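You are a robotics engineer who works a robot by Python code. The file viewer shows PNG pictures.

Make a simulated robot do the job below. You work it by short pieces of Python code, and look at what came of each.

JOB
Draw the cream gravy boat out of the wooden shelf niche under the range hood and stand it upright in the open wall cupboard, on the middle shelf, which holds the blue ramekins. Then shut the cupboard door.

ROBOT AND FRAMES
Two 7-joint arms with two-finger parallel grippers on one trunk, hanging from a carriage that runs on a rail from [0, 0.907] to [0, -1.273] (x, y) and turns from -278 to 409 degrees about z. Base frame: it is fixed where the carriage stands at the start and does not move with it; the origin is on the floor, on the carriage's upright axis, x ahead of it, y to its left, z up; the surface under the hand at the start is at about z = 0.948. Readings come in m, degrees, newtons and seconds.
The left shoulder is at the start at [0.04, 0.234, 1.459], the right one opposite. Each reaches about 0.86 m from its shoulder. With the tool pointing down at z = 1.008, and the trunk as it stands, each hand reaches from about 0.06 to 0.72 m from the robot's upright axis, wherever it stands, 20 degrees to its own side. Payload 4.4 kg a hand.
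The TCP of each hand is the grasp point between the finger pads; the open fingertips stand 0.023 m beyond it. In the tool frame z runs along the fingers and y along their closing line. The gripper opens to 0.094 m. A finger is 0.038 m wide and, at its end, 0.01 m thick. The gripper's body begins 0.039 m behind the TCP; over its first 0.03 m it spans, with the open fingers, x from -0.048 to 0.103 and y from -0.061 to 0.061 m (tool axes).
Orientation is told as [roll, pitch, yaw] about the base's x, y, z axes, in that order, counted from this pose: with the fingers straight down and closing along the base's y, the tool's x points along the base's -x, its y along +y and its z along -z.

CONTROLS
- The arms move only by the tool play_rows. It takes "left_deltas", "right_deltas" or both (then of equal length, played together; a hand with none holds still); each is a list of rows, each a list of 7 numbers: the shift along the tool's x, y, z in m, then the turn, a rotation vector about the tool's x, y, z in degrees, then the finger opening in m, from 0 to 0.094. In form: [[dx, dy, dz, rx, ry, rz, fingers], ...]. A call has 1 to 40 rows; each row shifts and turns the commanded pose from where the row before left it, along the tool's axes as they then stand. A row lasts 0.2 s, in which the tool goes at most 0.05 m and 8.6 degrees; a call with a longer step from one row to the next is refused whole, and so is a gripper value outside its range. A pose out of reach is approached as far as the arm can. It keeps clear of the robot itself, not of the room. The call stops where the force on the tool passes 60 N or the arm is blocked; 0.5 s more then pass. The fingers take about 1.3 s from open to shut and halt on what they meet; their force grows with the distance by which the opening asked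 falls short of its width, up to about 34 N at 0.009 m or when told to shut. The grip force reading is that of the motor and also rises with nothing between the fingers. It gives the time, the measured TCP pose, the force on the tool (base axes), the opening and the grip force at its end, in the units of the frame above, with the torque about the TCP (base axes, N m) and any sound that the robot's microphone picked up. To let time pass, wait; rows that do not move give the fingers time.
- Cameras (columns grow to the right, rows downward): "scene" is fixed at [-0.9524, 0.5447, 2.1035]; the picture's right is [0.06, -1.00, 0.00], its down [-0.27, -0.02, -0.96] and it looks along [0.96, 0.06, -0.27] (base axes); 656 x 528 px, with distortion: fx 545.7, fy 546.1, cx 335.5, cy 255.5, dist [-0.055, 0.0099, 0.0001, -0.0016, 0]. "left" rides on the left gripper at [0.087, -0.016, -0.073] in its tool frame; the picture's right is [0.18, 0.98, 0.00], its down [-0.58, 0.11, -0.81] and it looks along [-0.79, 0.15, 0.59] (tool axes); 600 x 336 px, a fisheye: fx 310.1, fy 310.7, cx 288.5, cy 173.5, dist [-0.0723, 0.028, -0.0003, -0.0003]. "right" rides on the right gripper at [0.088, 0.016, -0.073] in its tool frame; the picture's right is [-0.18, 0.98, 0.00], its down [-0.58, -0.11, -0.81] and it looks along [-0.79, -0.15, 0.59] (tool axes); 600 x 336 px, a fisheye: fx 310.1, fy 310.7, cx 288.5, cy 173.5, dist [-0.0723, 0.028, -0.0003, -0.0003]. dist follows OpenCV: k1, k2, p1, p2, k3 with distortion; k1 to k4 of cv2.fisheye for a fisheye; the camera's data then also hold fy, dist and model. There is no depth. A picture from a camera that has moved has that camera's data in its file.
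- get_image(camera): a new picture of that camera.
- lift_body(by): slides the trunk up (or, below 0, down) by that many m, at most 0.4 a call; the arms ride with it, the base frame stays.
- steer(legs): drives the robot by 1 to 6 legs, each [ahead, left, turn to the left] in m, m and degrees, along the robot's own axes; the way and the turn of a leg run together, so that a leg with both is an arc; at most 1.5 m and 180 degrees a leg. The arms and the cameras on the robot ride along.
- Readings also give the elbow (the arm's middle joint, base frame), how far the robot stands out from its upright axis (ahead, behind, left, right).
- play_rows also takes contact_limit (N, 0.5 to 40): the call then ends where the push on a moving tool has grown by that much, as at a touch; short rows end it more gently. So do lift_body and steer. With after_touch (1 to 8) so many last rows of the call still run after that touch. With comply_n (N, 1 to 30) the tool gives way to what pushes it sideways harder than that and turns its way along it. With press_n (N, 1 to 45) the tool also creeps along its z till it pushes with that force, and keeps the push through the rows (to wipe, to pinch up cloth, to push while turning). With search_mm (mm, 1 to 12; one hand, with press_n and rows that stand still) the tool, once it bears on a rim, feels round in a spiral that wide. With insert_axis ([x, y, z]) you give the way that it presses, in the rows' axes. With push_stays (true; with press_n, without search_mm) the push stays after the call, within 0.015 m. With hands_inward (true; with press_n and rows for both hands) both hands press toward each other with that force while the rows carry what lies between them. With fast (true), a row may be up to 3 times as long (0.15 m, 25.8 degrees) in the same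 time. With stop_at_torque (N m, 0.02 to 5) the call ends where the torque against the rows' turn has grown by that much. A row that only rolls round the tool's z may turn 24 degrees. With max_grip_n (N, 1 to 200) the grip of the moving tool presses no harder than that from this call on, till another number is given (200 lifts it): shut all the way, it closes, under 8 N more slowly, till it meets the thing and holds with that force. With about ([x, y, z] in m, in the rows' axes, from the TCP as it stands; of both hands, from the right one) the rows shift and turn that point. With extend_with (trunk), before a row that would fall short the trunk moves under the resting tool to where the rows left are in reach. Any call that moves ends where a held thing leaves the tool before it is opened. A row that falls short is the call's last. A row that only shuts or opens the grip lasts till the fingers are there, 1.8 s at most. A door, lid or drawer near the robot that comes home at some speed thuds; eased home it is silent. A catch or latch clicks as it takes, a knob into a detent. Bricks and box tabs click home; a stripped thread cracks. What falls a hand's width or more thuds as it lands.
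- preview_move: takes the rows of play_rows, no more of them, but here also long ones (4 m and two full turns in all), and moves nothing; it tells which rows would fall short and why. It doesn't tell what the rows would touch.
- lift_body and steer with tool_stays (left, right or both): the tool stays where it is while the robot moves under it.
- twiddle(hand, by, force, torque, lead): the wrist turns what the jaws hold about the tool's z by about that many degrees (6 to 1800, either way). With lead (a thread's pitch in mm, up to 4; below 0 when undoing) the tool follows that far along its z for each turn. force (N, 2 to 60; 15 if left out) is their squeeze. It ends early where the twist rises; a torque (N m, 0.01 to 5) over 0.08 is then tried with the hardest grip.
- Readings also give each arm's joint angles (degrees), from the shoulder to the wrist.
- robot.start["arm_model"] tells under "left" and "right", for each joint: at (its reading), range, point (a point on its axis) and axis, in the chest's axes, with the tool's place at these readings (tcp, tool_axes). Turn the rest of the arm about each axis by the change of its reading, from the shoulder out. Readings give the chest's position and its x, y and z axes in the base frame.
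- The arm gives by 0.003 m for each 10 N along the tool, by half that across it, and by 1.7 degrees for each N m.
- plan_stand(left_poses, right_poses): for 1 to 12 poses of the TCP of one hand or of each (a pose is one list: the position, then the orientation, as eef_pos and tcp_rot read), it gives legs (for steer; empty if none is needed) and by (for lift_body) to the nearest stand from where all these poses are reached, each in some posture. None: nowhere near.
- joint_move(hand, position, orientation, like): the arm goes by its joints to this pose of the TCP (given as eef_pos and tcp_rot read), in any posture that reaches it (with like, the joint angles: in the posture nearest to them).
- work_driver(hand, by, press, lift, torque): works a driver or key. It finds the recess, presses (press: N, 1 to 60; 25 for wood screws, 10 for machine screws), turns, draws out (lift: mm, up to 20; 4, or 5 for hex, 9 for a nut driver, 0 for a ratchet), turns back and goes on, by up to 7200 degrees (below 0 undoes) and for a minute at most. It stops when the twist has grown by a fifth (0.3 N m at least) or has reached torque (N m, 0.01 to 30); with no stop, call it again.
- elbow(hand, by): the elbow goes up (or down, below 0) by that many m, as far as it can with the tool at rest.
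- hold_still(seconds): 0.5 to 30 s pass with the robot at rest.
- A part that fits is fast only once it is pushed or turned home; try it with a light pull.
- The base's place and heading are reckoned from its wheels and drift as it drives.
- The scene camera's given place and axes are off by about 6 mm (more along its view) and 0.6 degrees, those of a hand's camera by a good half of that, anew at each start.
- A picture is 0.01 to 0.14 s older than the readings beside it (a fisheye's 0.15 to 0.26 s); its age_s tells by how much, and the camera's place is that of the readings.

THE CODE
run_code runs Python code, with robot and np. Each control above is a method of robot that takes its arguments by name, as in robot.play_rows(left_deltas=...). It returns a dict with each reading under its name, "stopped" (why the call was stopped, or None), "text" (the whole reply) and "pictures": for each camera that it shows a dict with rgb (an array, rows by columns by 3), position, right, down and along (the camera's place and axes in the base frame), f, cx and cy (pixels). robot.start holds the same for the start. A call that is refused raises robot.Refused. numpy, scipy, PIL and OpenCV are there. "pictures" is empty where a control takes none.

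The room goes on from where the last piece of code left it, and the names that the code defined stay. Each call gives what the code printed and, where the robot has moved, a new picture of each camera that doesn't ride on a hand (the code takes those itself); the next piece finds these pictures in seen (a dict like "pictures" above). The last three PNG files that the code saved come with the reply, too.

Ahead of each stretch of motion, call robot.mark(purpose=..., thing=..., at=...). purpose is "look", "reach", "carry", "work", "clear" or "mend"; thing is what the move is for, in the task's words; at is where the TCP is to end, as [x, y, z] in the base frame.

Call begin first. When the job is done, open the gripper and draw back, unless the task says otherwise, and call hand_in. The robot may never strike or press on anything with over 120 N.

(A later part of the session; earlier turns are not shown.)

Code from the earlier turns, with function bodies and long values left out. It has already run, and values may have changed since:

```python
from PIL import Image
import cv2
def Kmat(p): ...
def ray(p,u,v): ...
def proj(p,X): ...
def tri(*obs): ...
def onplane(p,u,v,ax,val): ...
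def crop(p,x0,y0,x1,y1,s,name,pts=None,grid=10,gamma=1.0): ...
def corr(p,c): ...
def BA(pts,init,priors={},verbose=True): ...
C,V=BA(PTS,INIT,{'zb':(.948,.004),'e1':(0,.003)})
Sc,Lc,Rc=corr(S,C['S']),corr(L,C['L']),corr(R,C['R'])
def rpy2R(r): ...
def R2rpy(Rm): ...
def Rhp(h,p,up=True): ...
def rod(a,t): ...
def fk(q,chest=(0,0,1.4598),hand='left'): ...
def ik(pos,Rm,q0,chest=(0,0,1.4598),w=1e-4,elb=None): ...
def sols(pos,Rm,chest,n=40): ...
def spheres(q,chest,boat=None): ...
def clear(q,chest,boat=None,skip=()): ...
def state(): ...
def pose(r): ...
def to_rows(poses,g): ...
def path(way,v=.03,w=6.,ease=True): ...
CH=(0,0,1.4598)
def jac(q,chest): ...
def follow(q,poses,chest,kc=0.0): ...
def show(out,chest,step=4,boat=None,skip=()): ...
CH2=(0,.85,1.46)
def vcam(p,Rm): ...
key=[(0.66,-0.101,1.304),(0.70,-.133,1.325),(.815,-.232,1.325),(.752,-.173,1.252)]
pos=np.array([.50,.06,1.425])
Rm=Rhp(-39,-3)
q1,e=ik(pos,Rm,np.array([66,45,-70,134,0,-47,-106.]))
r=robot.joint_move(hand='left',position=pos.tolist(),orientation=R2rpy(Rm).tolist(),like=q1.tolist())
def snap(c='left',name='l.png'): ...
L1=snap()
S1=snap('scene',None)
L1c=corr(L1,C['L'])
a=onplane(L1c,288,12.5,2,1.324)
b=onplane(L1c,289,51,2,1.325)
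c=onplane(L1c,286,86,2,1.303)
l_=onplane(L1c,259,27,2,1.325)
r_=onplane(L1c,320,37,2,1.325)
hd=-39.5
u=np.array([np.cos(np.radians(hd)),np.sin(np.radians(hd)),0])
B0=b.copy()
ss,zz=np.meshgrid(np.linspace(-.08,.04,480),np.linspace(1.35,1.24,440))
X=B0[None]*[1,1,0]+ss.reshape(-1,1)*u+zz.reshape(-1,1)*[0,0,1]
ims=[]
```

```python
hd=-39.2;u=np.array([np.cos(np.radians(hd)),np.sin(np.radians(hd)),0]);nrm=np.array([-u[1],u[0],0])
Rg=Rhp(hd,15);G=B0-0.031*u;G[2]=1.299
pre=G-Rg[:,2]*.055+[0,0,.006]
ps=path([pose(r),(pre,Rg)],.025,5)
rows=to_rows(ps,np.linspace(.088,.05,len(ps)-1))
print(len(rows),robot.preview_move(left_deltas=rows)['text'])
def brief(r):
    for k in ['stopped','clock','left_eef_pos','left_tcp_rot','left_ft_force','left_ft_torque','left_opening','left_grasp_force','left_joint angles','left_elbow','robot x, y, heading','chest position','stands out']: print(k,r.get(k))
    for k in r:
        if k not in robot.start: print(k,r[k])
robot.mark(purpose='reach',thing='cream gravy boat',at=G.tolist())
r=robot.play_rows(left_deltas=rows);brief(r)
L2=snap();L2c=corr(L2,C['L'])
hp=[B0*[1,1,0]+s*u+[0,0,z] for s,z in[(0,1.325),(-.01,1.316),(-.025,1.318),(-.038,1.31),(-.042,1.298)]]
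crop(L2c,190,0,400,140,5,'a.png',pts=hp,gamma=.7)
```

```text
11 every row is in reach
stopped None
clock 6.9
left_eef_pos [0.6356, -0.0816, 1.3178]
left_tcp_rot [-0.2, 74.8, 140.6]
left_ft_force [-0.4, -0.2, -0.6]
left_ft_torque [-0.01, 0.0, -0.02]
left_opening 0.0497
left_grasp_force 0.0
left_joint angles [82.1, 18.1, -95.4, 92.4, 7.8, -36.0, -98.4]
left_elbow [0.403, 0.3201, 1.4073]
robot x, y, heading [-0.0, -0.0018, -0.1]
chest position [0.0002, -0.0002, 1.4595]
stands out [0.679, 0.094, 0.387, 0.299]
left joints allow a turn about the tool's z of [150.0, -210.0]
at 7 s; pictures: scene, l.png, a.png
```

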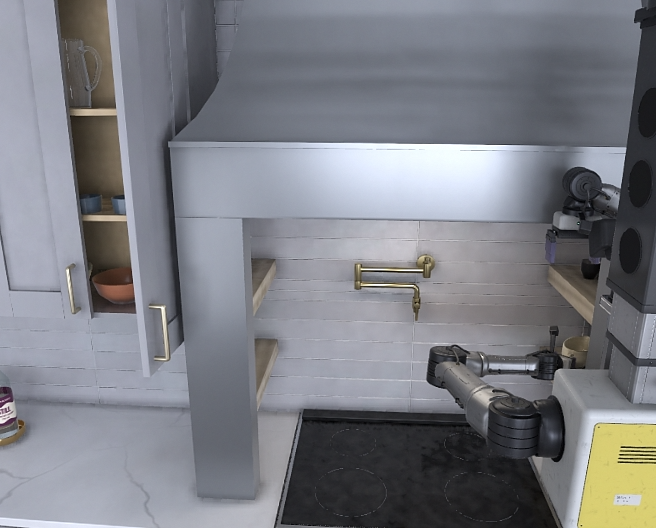

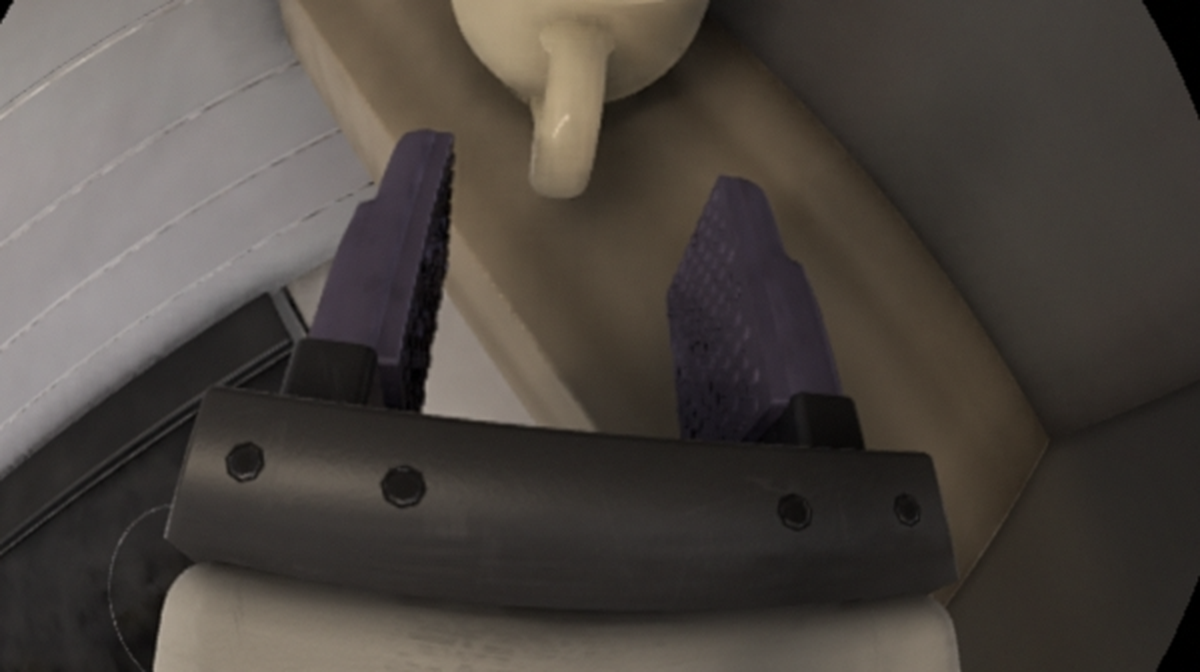

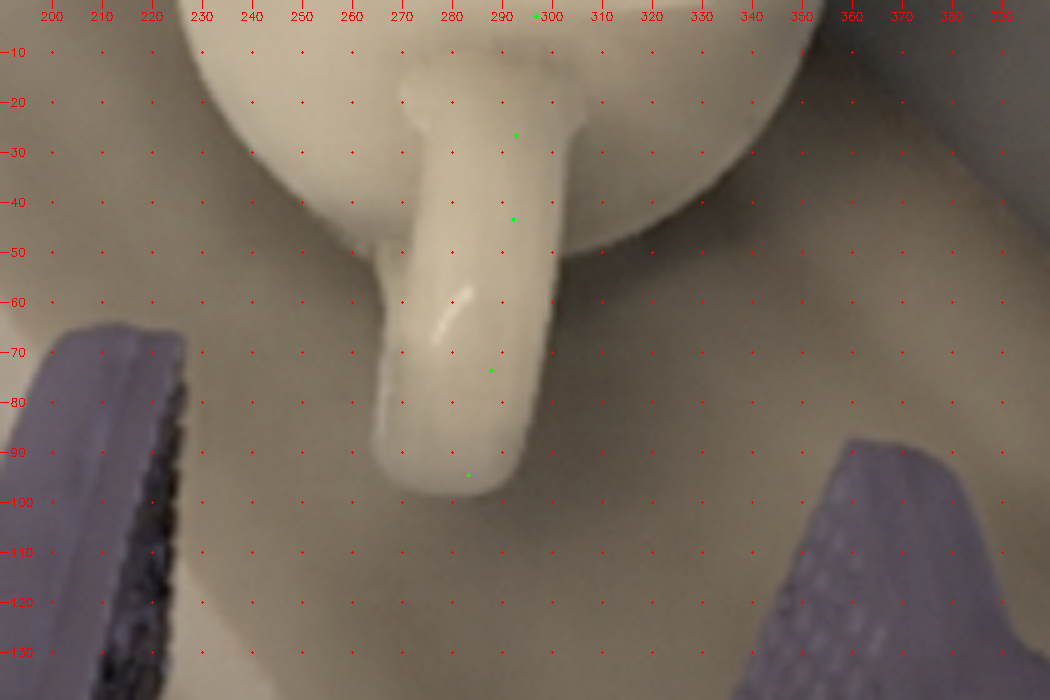

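```python
p,Rm=pose(r)
for uv in [(226.5,66),(359.5,87)]:
    o,d=ray(L2c,*uv);o=Rm.T@(o-p);d=Rm.T@d;print('tip',o+d*(0.023-o[2])/d[2])
X,e=tri((L1c,287.8,57),(L2c,289,11.5));print(X,e,(X-B0)@u,(X-B0)@nrm)
for uv,z in [((288.5,30),1.316),((286.5,50),1.317),((283,72),1.309),((279.5,92),1.298)]:
    X=onplane(L2c,*uv,2,z);print((X-B0)@u,(X-B0)@nrm)
for cam,uv in [(L1c,(285,92.2)),(L2c,(279,98.7))]:
    print([round(float((onplane(cam,*uv,2,z)-B0)@u),4) for z in (1.28,1.29,1.30)])
print(onplane(L2c,524,220,2,1.252))
```

```text
tip [ 0.0209 -0.0274  0.023 ]
tip [0.0206 0.0248 0.023 ]
[ 0.7077 -0.1383  1.3118] [0.0015, 0.0015] 0.007663079210561663 0.0005720288564901418
-0.013372287873856538 0.00199797823279165
-0.029181523555754655 0.002395554834466473
-0.03658353638249724 0.0022945295270495533
-0.04067201504022057 0.0019280022220086973
[-0.0309, -0.0452, -0.0594]
[-0.0322, -0.0391, -0.0462]
[ 0.4908 -0.2586  1.252 ]
at 7 s; pictures: none, as the robot has not moved
```

```python
G=B0-0.031*u+0.001*nrm;G[2]=1.2995
ps=path([pose(r),(G,Rg)],.015,5)
rows=to_rows(ps,np.linspace(.047,.034,len(ps)-1))
robot.mark(purpose='reach',thing='cream gravy boat',at=G.tolist())
r=robot.play_rows(left_deltas=rows);brief(r)
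L3=snap(name='a.png')
if r['stopped'] is None and np.linalg.norm(r['left_ft_force'])<3:
    r=robot.play_rows(left_deltas=[[0,0,0,0,0,0,0.0]]);brief(r)
L4=snap()
```

```text
stopped None
clock 8.9
left_eef_pos [0.678, -0.114, 1.2991]
left_tcp_rot [-0.1, 74.8, 140.6]
left_ft_force [1.6, -0.8, 0.4]
left_ft_torque [0.0, 0.02, -0.01]
left_opening 0.0335
left_grasp_force 0.0
left_joint angles [81.0, 10.6, -95.8, 77.8, 7.8, -29.0, -98.8]
left_elbow [0.4107, 0.2737, 1.3937]
robot x, y, heading [-0.0, -0.0018, -0.1]
chest position [0.0001, -0.0003, 1.4595]
stands out [0.715, 0.094, 0.342, 0.299]
left joints allow a turn about the tool's z of [150.0, -190.0]
stopped None
clock 9.7
left_eef_pos [0.6781, -0.114, 1.2992]
left_tcp_rot [-0.1, 74.8, 140.6]
left_ft_force [0.0, -0.1, 0.2]
left_ft_torque [-0.03, -0.02, 0.0]
left_opening 0.0176
left_grasp_force 33.8
left_joint angles [81.0, 10.6, -95.8, 77.8, 7.9, -28.9, -98.8]
left_elbow [0.4107, 0.2737, 1.3937]
robot x, y, heading [-0.0, -0.0018, -0.1]
chest position [0.0001, -0.0003, 1.4595]
stands out [0.71, 0.094, 0.342, 0.299]
left_mean force [0.31, 0.01, 0.23]
right_mean force [-0.11, 0.05, -0.08]
left joints allow a turn about the tool's z of [150.0, -190.0]
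at 10 s; pictures: scene, a.png, l.png
```

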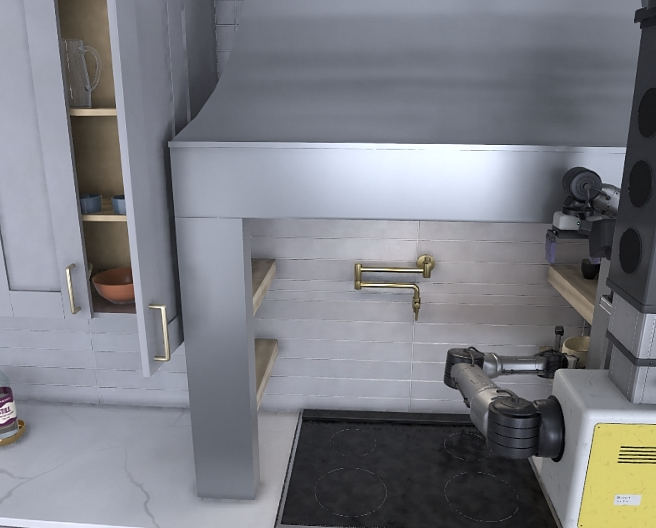

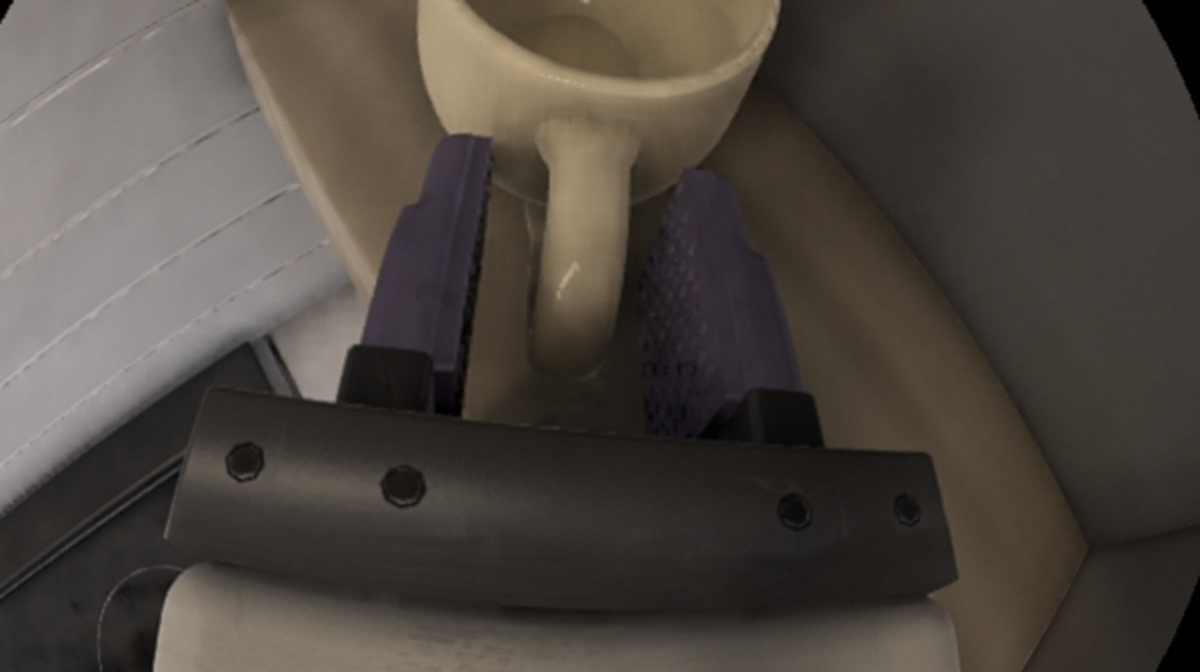

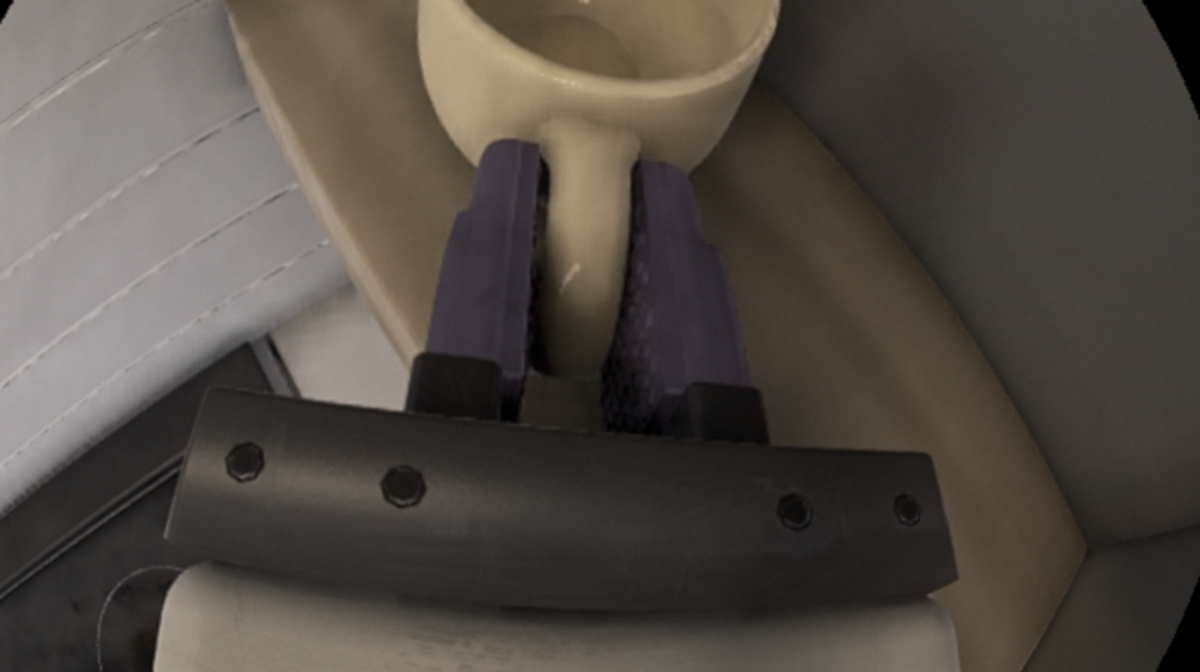

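```python
Gp,GR=pose(r)
up=Gp+[0,0,.025]-0.012*u
robot.mark(purpose='carry',thing='cream gravy boat',at=up.tolist())
r=robot.play_rows(left_deltas=to_rows(path([(Gp,GR),(up,GR)],.01,5),0.0));brief(r)
L5=snap();S2=snap('scene',None)
a=np.hstack([L4['rgb'][0:220,180:420],L5['rgb'][0:220,180:420]]);Image.fromarray(a).resize((1440,660),Image.LANCZOS).save('a.png')
```

```text
stopped None
clock 11.2
left_eef_pos [0.6687, -0.1044, 1.3245]
left_tcp_rot [0.0, 75.2, 140.7]
left_ft_force [0.1, -0.5, -1.6]
left_ft_torque [0.06, 0.04, -0.03]
left_opening 0.0173
left_grasp_force 33.9
left_joint angles [83.7, 12.7, -96.0, 82.4, 10.1, -31.2, -98.9]
left_elbow [0.4109, 0.2874, 1.4165]
robot x, y, heading [-0.0, -0.0018, -0.1]
chest position [-0.0, -0.0003, 1.4595]
stands out [0.701, 0.094, 0.355, 0.299]
left joints allow a turn about the tool's z of [150.0, -200.0]
at 11 s; pictures: scene, l.png, a.png
```

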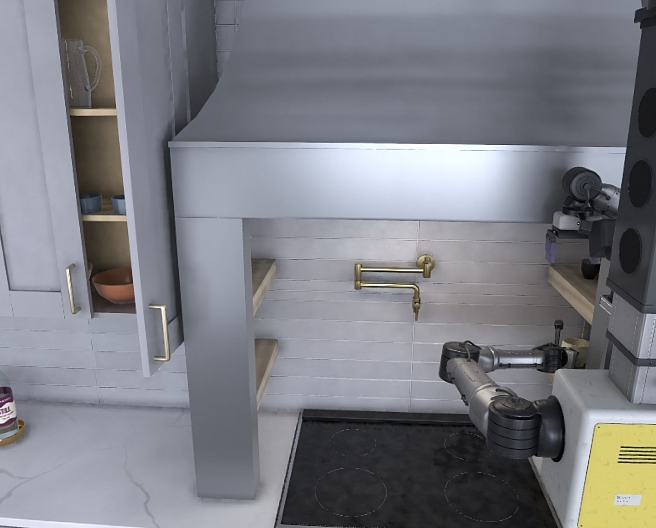

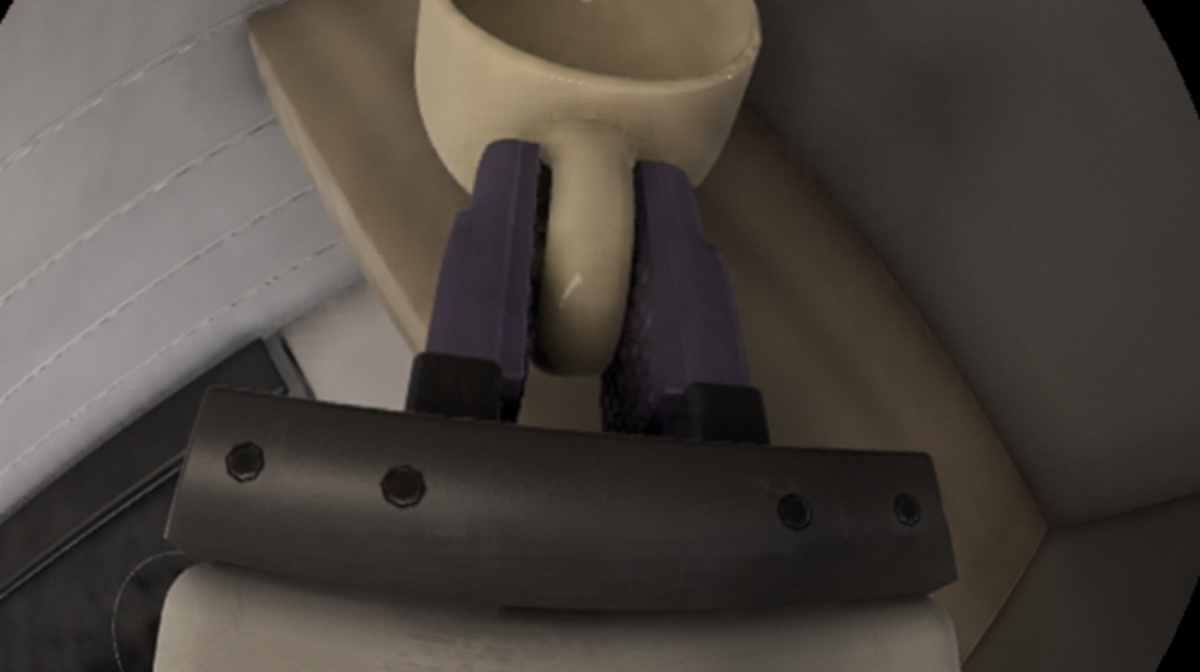

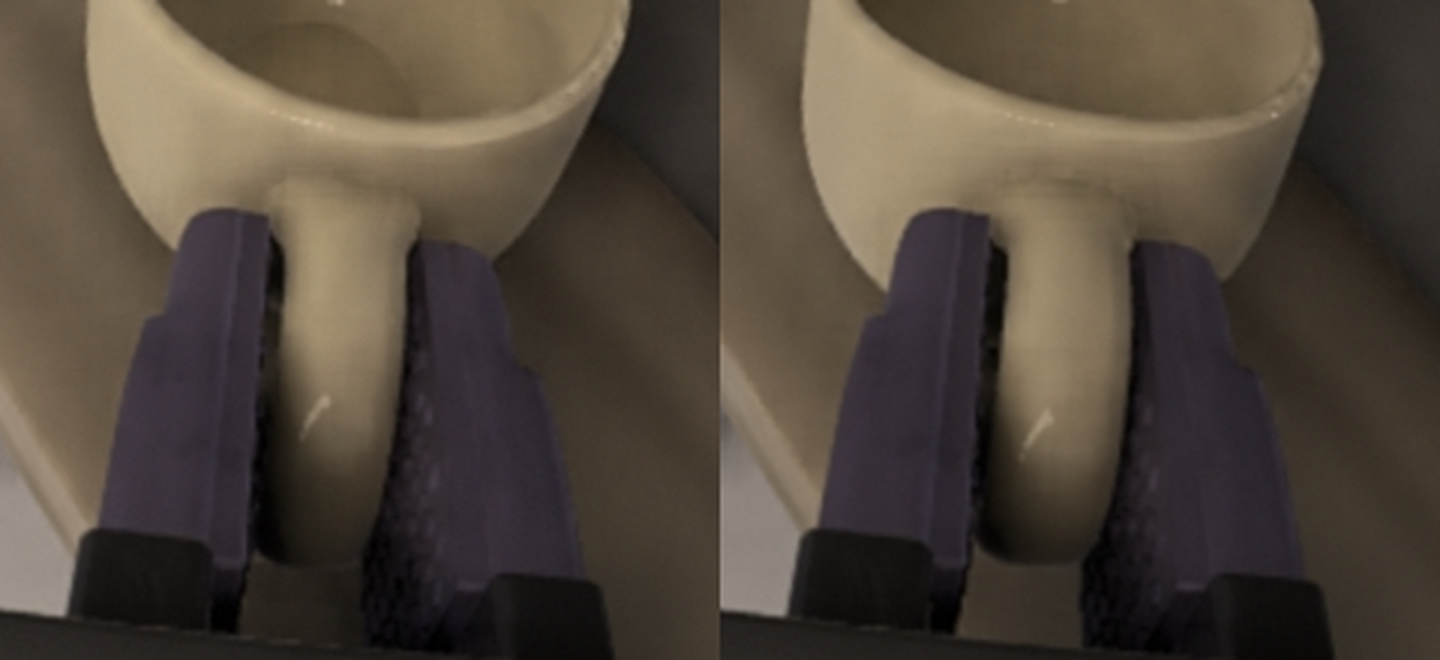

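```python
r=robot.hold_still(seconds=1.0);brief(r)
L6=snap(name=None);S2=snap('scene',None)
crop(L4,200,0,400,100,6,'a.png',gamma=.9)
crop(L6,200,0,400,100,6,'b.png',gamma=.9)
crop(L5,200,0,400,100,6,'c.png',gamma=.9)
Image.fromarray(np.vstack([np.array(Image.open(n)) for n in('a.png','c.png','b.png')])).save('e.png')
crop(S2,540,315,600,380,14,'d.png',grid=5,gamma=.8)
```

```text
stopped None
clock 12.2
left_eef_pos [0.6686, -0.1043, 1.3242]
left_tcp_rot [-0.1, 75.3, 140.6]
left_ft_force [1.2, 0.3, -1.0]
left_ft_torque [0.0, 0.02, 0.02]
left_opening 0.0173
left_grasp_force 33.6
left_joint angles [83.5, 12.7, -95.9, 82.4, 9.7, -31.2, -98.8]
left_elbow [0.4095, 0.2854, 1.4168]
robot x, y, heading [-0.0, -0.0018, -0.1]
chest position [-0.0, -0.0003, 1.4595]
stands out [0.701, 0.094, 0.355, 0.299]
left_mean force [0.13, 0.04, -1.42]
right_mean force [0.15, 0.0, 0.05]
at 12 s; pictures: scene, c.png, e.png, d.png
```

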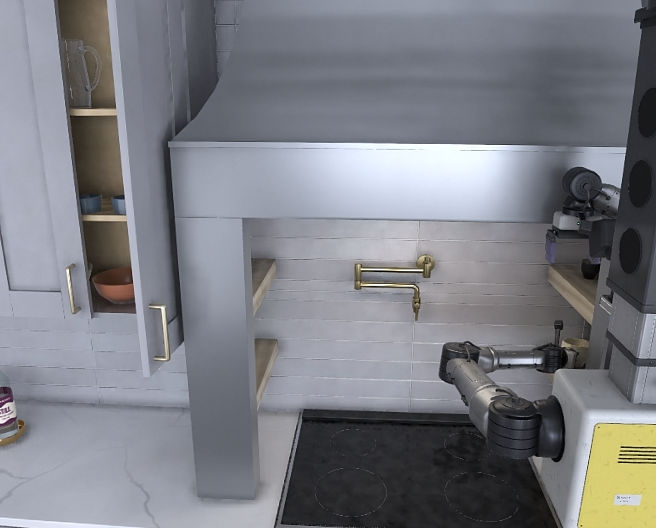

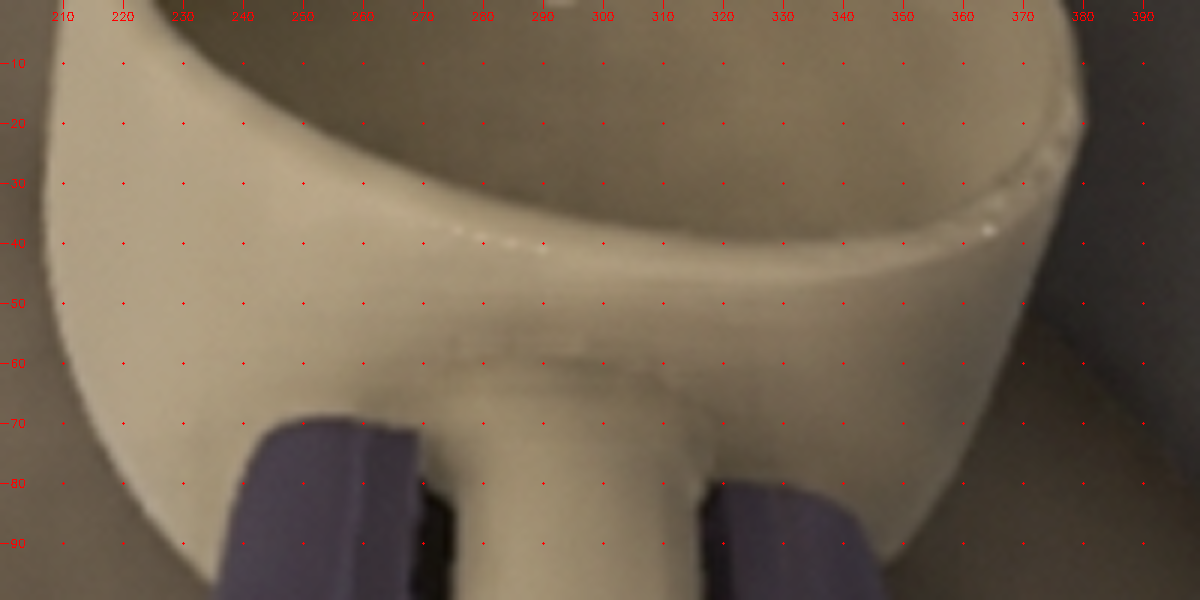

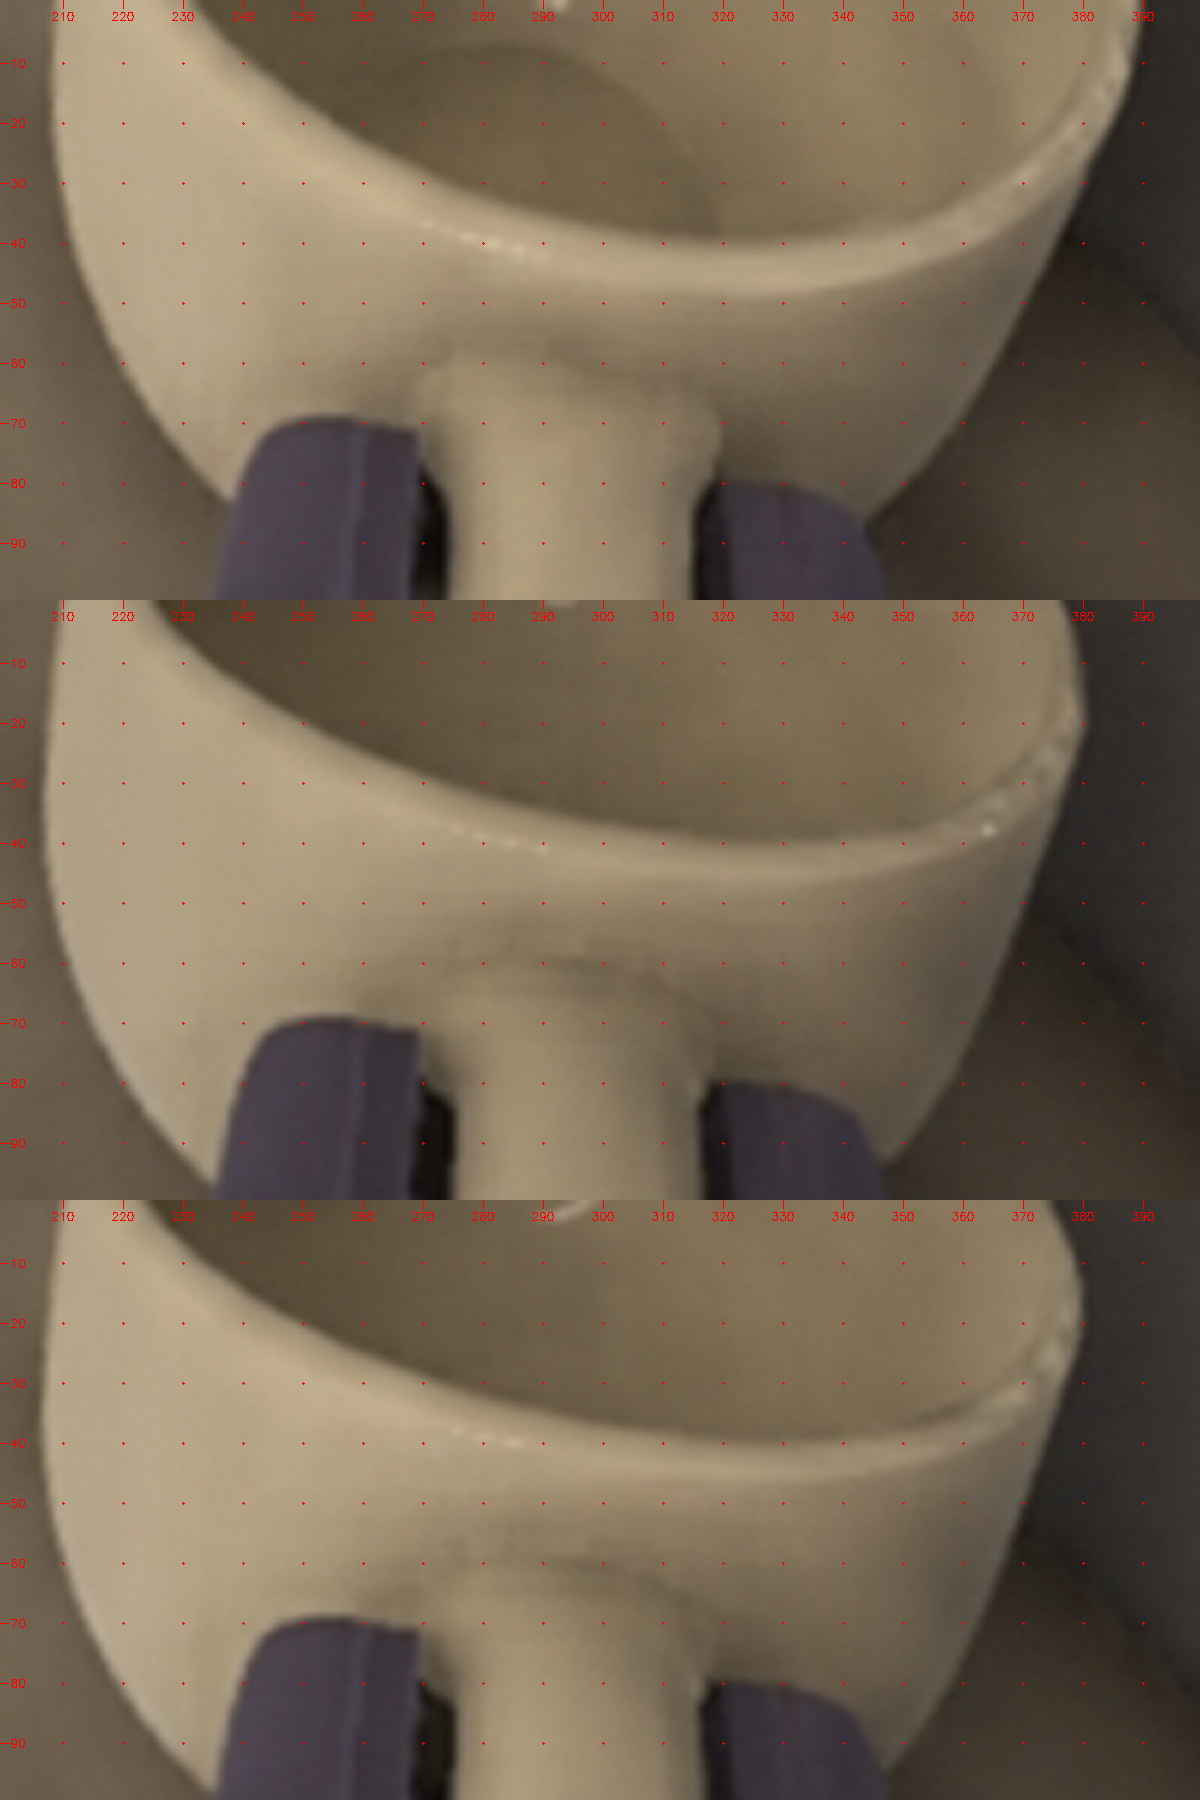

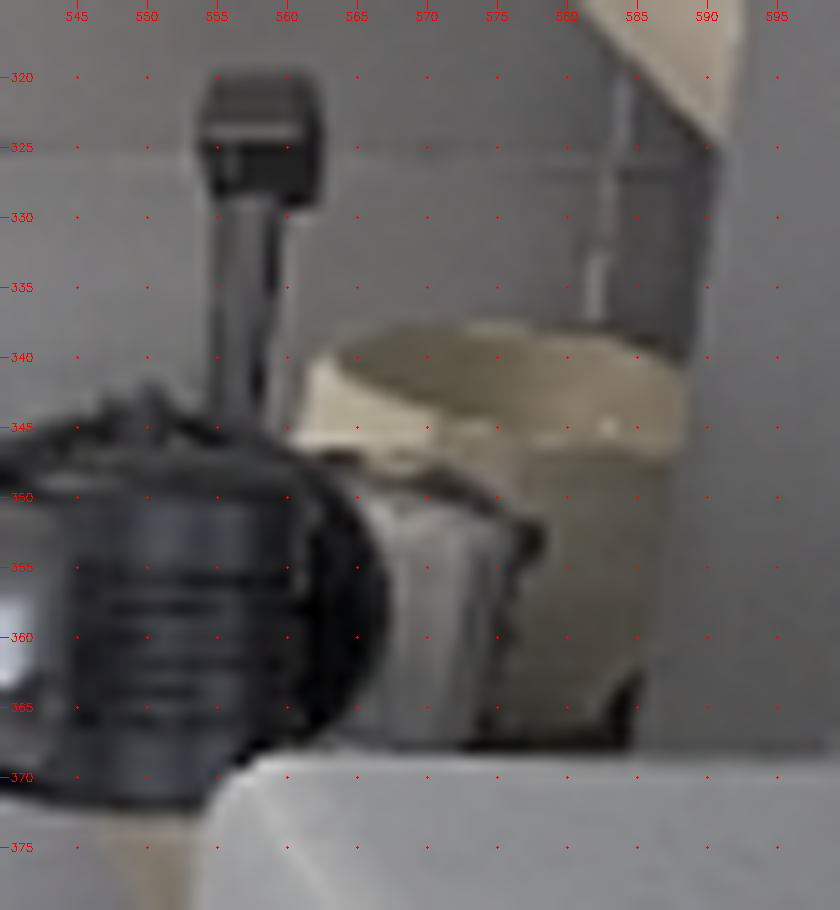

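```python
p,Rm=pose(r)
dn=p-0.017*u;dn[2]=Gp[2]
robot.mark(purpose='mend',thing='cream gravy boat',at=(dn-.008*u).tolist())
r=robot.play_rows(left_deltas=to_rows(path([(p,GR),(dn,GR)],.008,5),0.0));brief(r)
L7=snap(name='a.png')
if r['stopped'] is None:
    bk=GR.T@(-.004*u)
    r=robot.play_rows(left_deltas=[[0,0,0,0,0,0,.028],[*bk,0,0,0,.028],[*bk,0,0,0,.028]]);brief(r)
L8=snap()
```

```text
stopped None
clock 13.5
left_eef_pos [0.6558, -0.0945, 1.3004]
left_tcp_rot [-0.6, 75.4, 140.1]
left_ft_force [0.2, -0.3, 0.1]
left_ft_torque [0.09, -0.04, -0.04]
left_opening 0.0171
left_grasp_force 33.9
left_joint angles [80.1, 14.9, -95.1, 85.5, 5.3, -32.4, -97.8]
left_elbow [0.4052, 0.2995, 1.3929]
robot x, y, heading [-0.0, -0.0018, -0.1]
chest position [0.0001, -0.0003, 1.4595]
stands out [0.688, 0.094, 0.368, 0.299]
left joints allow a turn about the tool's z of [150.0, -200.0]
stopped None
clock 14.9
left_eef_pos [0.6488, -0.0891, 1.2976]
left_tcp_rot [0.7, 75.0, 141.3]
left_ft_force [-0.3, -0.1, -0.3]
left_ft_torque [0.01, 0.03, -0.01]
left_opening 0.0278
left_grasp_force 0.1
left_joint angles [80.1, 16.1, -95.2, 87.6, 5.5, -33.2, -97.7]
left_elbow [0.4022, 0.307, 1.393]
robot x, y, heading [-0.0, -0.0018, -0.1]
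chest position [0.0001, -0.0003, 1.4595]
stands out [0.685, 0.094, 0.375, 0.299]
left joints allow a turn about the tool's z of [150.0, -200.0]
at 15 s; pictures: scene, a.png, l.png
```

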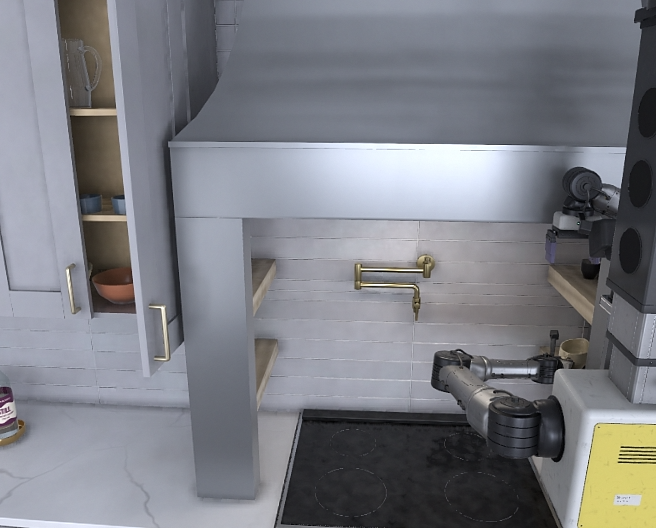

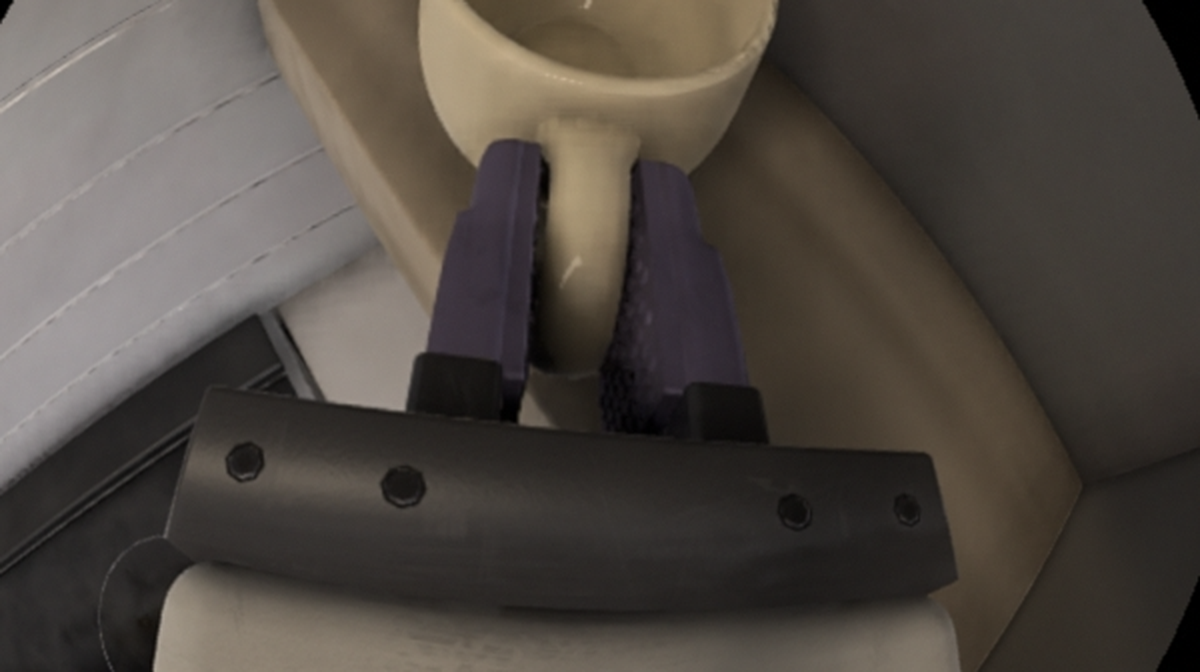

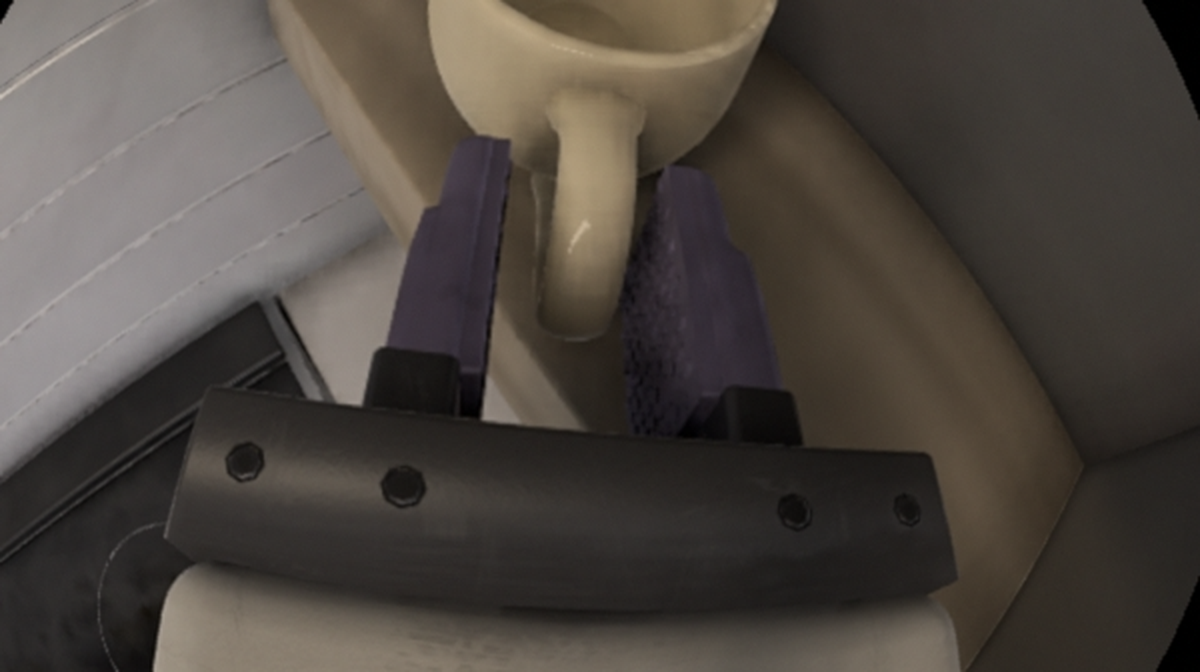

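```python
r=robot.play_rows(left_deltas=[[0,0.0007,0,0,0,0,0.0],[0,0,0,0,0,0,0.0],[0,0,0,0,0,0,0.0]]);brief(r)
L9=snap(name=None)
Gp,GR=pose(r)
if r['left_grasp_force']>25:
    up=Gp+[0,0,.025]-0.012*u
    robot.mark(purpose='carry',thing='cream gravy boat',at=up.tolist())
    r=robot.play_rows(left_deltas=to_rows(path([(Gp,GR),(up,GR)],.01,5),0.0));brief(r)
L10=snap(name=None);S3=snap('scene',None)
def side(a,b,n='a.png'):
    Image.fromarray(np.hstack([a['rgb'][0:220,180:420],b['rgb'][0:220,180:420]])).resize((1440,660),Image.LANCZOS).save(n)
side(L9,L10)
crop(S3,540,315,600,380,14,'d.png',grid=5,gamma=.8)
def ft(n=25):
    A=[]
    for i in range(n):
        rr=robot.get_image(camera='left');A.append(rr['left_ft_force']+rr['left_ft_torque'])
    return np.mean(A,0),np.std(A,0),rr['clock']
try: print(ft(10))
except Exception as e: print(e)
```

```text
stopped None
clock 16.1
left_eef_pos [0.6478, -0.0901, 1.299]
left_tcp_rot [0.0, 75.0, 140.9]
left_ft_force [0.0, -0.3, 0.4]
left_ft_torque [0.08, -0.04, 0.02]
left_opening 0.0132
left_grasp_force 34.2
left_joint angles [80.1, 15.9, -95.3, 87.5, 5.5, -33.3, -97.7]
left_elbow [0.4035, 0.3069, 1.394]
robot x, y, heading [-0.0, -0.0018, -0.1]
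chest position [0.0001, -0.0003, 1.4595]
stands out [0.68, 0.094, 0.374, 0.299]
left_mean force [-0.13, 0.7, 0.12]
right_mean force [0.08, 0.16, -0.22]
left joints allow a turn about the tool's z of [150.0, -200.0]
stopped None
clock 17.5
left_eef_pos [0.6389, -0.0821, 1.3238]
left_tcp_rot [0.5, 74.9, 141.0]
left_ft_force [0.3, 0.4, -3.5]
left_ft_torque [0.3, 0.32, 0.04]
left_opening 0.0132
left_grasp_force 34.3
left_joint angles [83.2, 17.9, -95.7, 91.7, 8.8, -35.4, -98.2]
left_elbow [0.4021, 0.3207, 1.4107]
robot x, y, heading [-0.0, -0.0018, -0.1]
chest position [-0.0001, -0.0003, 1.4595]
stands out [0.671, 0.094, 0.386, 0.299]
left joints allow a turn about the tool's z of [150.0, -210.0]
'left_ft_force'
at 18 s; pictures: scene, a.png, d.png
```

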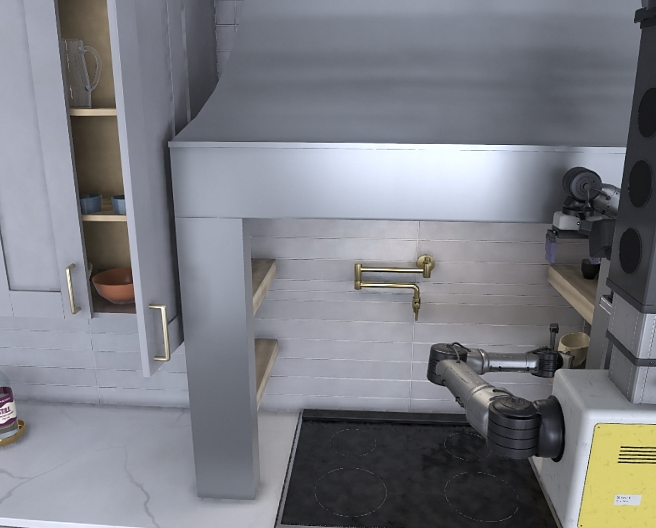

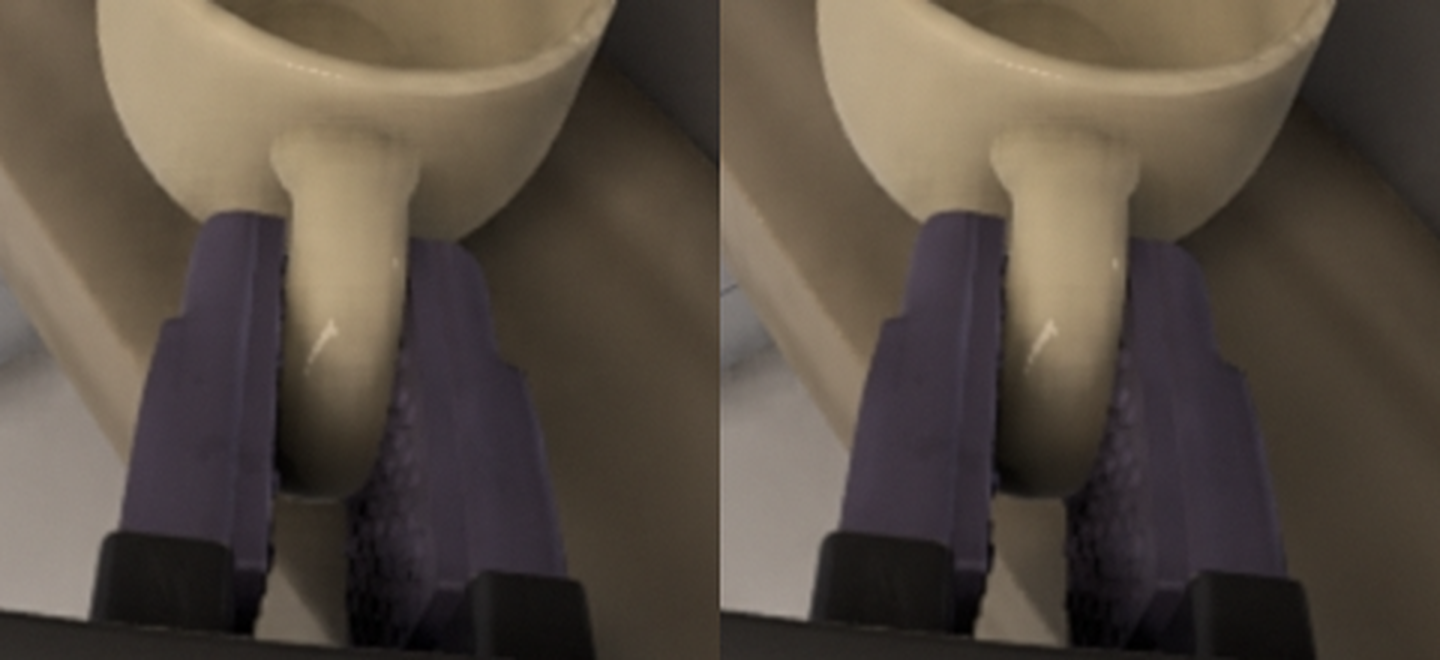

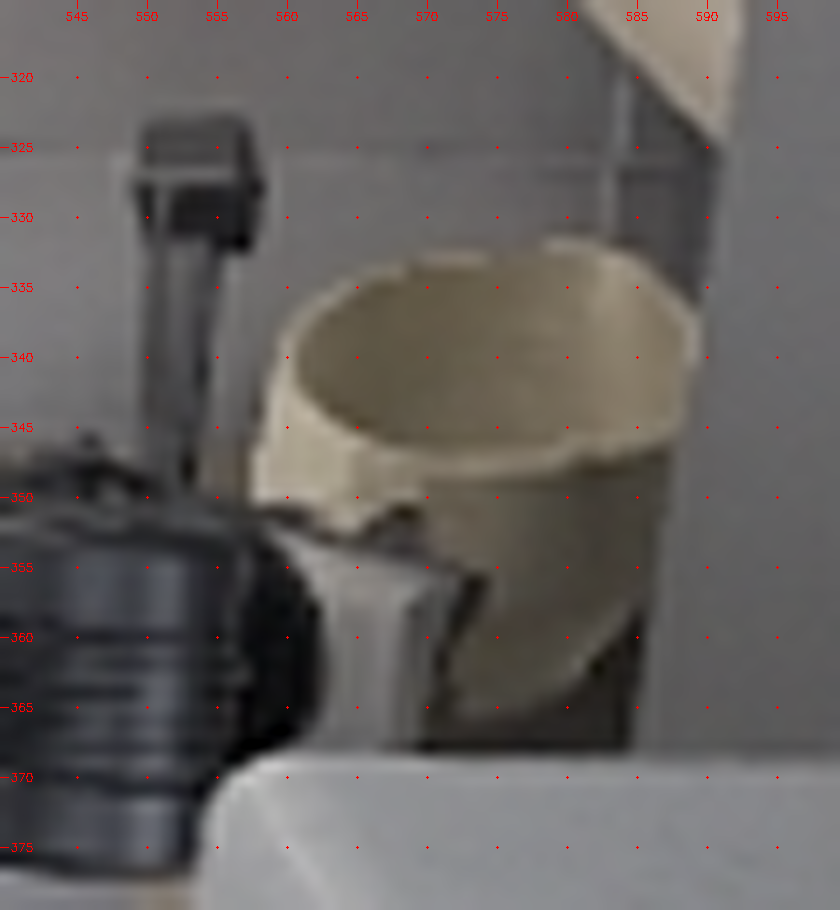

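```python
qa=[77.8,46.2,-84.3,132.1,-9.6,-46.2,-91.5]
for kc in (0,.02,.05):
    o=follow(qa,path([fk(qa)[:2],(pre,Rg)],.025,5),CH,kc);print(kc,o[-1][0].round(1))
print('actual',[82.1,18.1,-95.4,92.4,7.8,-36.0,-98.4])
R15=Rhp(0,15)
BOAT=[(R15.T@[.085,0,-.005],.052),(R15.T@[.125,0,-.005],.052),(R15.T@[.175,0,.02],.018)]
qn=np.array(r['left_joint angles'])
for zc,hc in ((1.32,40),(1.2,40)):
    print(zc,hc)
    way=[pose(r),((.55,.06,1.325),Rhp(-36,15)),((.42,.42,zc),Rhp(-3,15)),((.15,.68,zc),Rhp(hc,15))]
    ps=path(way,.035,5);print(len(ps),robot.preview_move(left_deltas=to_rows(ps,0))['text'])
    o=follow(qn,ps,CH,0);show(o,CH,6,BOAT)
    o=follow(o[-1][0],path([((.15,1.53,zc),Rhp(hc,15)),((.28,1.48,1.7),Rhp(35,15)),((.32,1.38,1.86),Rhp(25,15)),((.36,1.22,1.86),Rhp(-5,15)),((.64,1.18,1.82),Rhp(-5,15))],.045,8,False),CH2,0);show(o,CH2,4,BOAT,skip=('cmid',))
```

```text
0 [ 82.3  18.1 -95.5  92.3   7.5 -35.9 -97.9]
0.02 [  81.    18.2  -93.7   92.3    8.3  -36.1 -100.4]
0.05 [  79.8   18.3  -92.1   92.3    8.9  -36.3 -102.5]
actual [82.1, 18.1, -95.4, 92.4, 7.8, -36.0, -98.4]
1.32 40
30 every row is in reach
   0 [ 83.  18. -96.  92.   9. -35. -98.] [ 0.64 -0.08  1.32] el [0.4  0.32 1.41] err 0.000 0.015 ('boat', 'sR1')
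   6 [ 81.  43. -95. 121.   3. -43. -97.] [0.55 0.06 1.32] el [0.33 0.47 1.41] err 0.000 0.055 ('boat', 'sR1')
   12 [ 77.  75. -95. 136.  -4. -40. -92.] [0.48 0.26 1.32] el [0.16 0.59 1.43] err 0.000 0.221 ('boat', 'wall')
   18 [ 74. 104. -98. 138. -15. -37. -79.] [0.4  0.45 1.32] el [-0.02  0.61  1.47] err 0.000 0.289 ('boat', 'wall')
   24 [  77.  130. -106.  136.  -24.  -31.  -68.] [0.26 0.6  1.32] el [-0.18  0.54  1.5 ] err 0.000 0.163 ('boat', 'legL')
   29 [  78.  144. -109.  129.  -30.  -26.  -60.] [0.15 0.68 1.32] el [-0.24  0.48  1.51] err 0.000 0.116 ('boat', 'legL')
   0 [  77.  144. -109.  129.  -31.  -27.  -59.] [0.15 1.53 1.32] el [-0.24  1.33  1.51] err 0.000 0.124 ('up', 'door')
   4 [ 50. 147. -74. 131.  -5. -22. -55.] [0.22 1.52 1.48] el [-0.18  1.31  1.66] err 0.011 0.124 ('up', 'door')
   8 [ 31. 147. -50. 123.  28.  -6. -61.] [0.33 1.47 1.55] el [-0.1   1.31  1.73] err 0.119 0.062 ('boat', 'doorL')
   12 [ 22. 147. -38. 111.   5.  15. -16.] [0.39 1.43 1.61] el [-0.05  1.3   1.75] err 0.227 -0.025 ('boat', 'dhL')
   16 [ 32. 144.   6. 101. -56.  45.  25.] [0.34 1.28 1.86] el [-0.09  1.3   1.74] err 0.000 0.095 ('boat', 'doorL')
   20 [  7. 139.  27.  94. -58.  38.  23.] [0.46 1.19 1.85] el [0.03 1.32 1.75] err 0.000 0.026 ('boat', 'door')
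   24 [-24. 146.  41.  70. -68.  35.  25.] [0.64 1.18 1.82] el [0.19 1.28 1.75] err 0.000 0.027 ('boat', 'cside')
1.2 40
31 every row is in reach
   0 [ 83.  18. -96.  92.   9. -35. -98.] [ 0.64 -0.08  1.32] el [0.4  0.32 1.41] err 0.000 0.015 ('boat', 'sR1')
   6 [ 81.  43. -95. 121.   3. -43. -97.] [0.55 0.06 1.32] el [0.33 0.47 1.41] err 0.000 0.054 ('boat', 'sR1')
   12 [ 66.  70. -94. 131. -17. -40. -86.] [0.49 0.24 1.26] el [0.18 0.58 1.4 ] err 0.000 0.219 ('boat', 'wall')
   18 [ 51.  89. -95. 128. -44. -45. -58.] [0.42 0.42 1.2 ] el [0.07 0.61 1.43] err 0.000 0.193 ('boat', 'counter')
   24 [  45.  107. -106.  127.  -53.  -58.  -36.] [0.29 0.58 1.2 ] el [-0.02  0.6   1.51] err 0.000 0.19 ('boat', 'legL')
   30 [  43.  117. -118.  120.  -55.  -65.  -18.] [0.15 0.68 1.2 ] el [-0.07  0.58  1.55] err 0.000 0.116 ('boat', 'legL')
   0 [  43.  117. -119.  120.  -55.  -65.  -18.] [0.15 1.53 1.2 ] el [-0.07  1.43  1.55] err 0.000 0.124 ('up', 'door')
   4 [ 36. 139. -91. 131. -43. -43. -22.] [0.19 1.52 1.37] el [-0.11  1.35  1.67] err 0.000 0.124 ('up', 'door')
   8 [ 34. 147. -65. 130. -20. -20. -26.] [0.27 1.49 1.49] el [-0.11  1.31  1.72] err 0.066 0.124 ('boat', 'doorL')
   12 [ 26. 147. -46. 119.   6.   1. -30.] [0.36 1.46 1.56] el [-0.07  1.31  1.74] err 0.169 0.031 ('boat', 'doorL')
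   16 [ 30. 147. -21.  99. -45.  31.  20.] [0.36 1.43 1.77] el [-0.09  1.3   1.74] err 0.104 0.019 ('boat', 'doorL')
   20 [ 27. 137.  18. 102. -59.  48.  26.] [0.35 1.23 1.86] el [-0.06  1.33  1.72] err 0.000 0.075 ('body', 'door')
   24 [ -1. 140.  30.  90. -63.  37.  26.] [0.51 1.19 1.84] el [0.07 1.31 1.76] err 0.000 0.026 ('boat', 'cside')
   27 [-24. 146.  42.  70. -69.  36.  26.] [0.64 1.18 1.82] el [0.19 1.28 1.74] err 0.000 0.027 ('boat', 'cside')
at 18 s; pictures: scene
```

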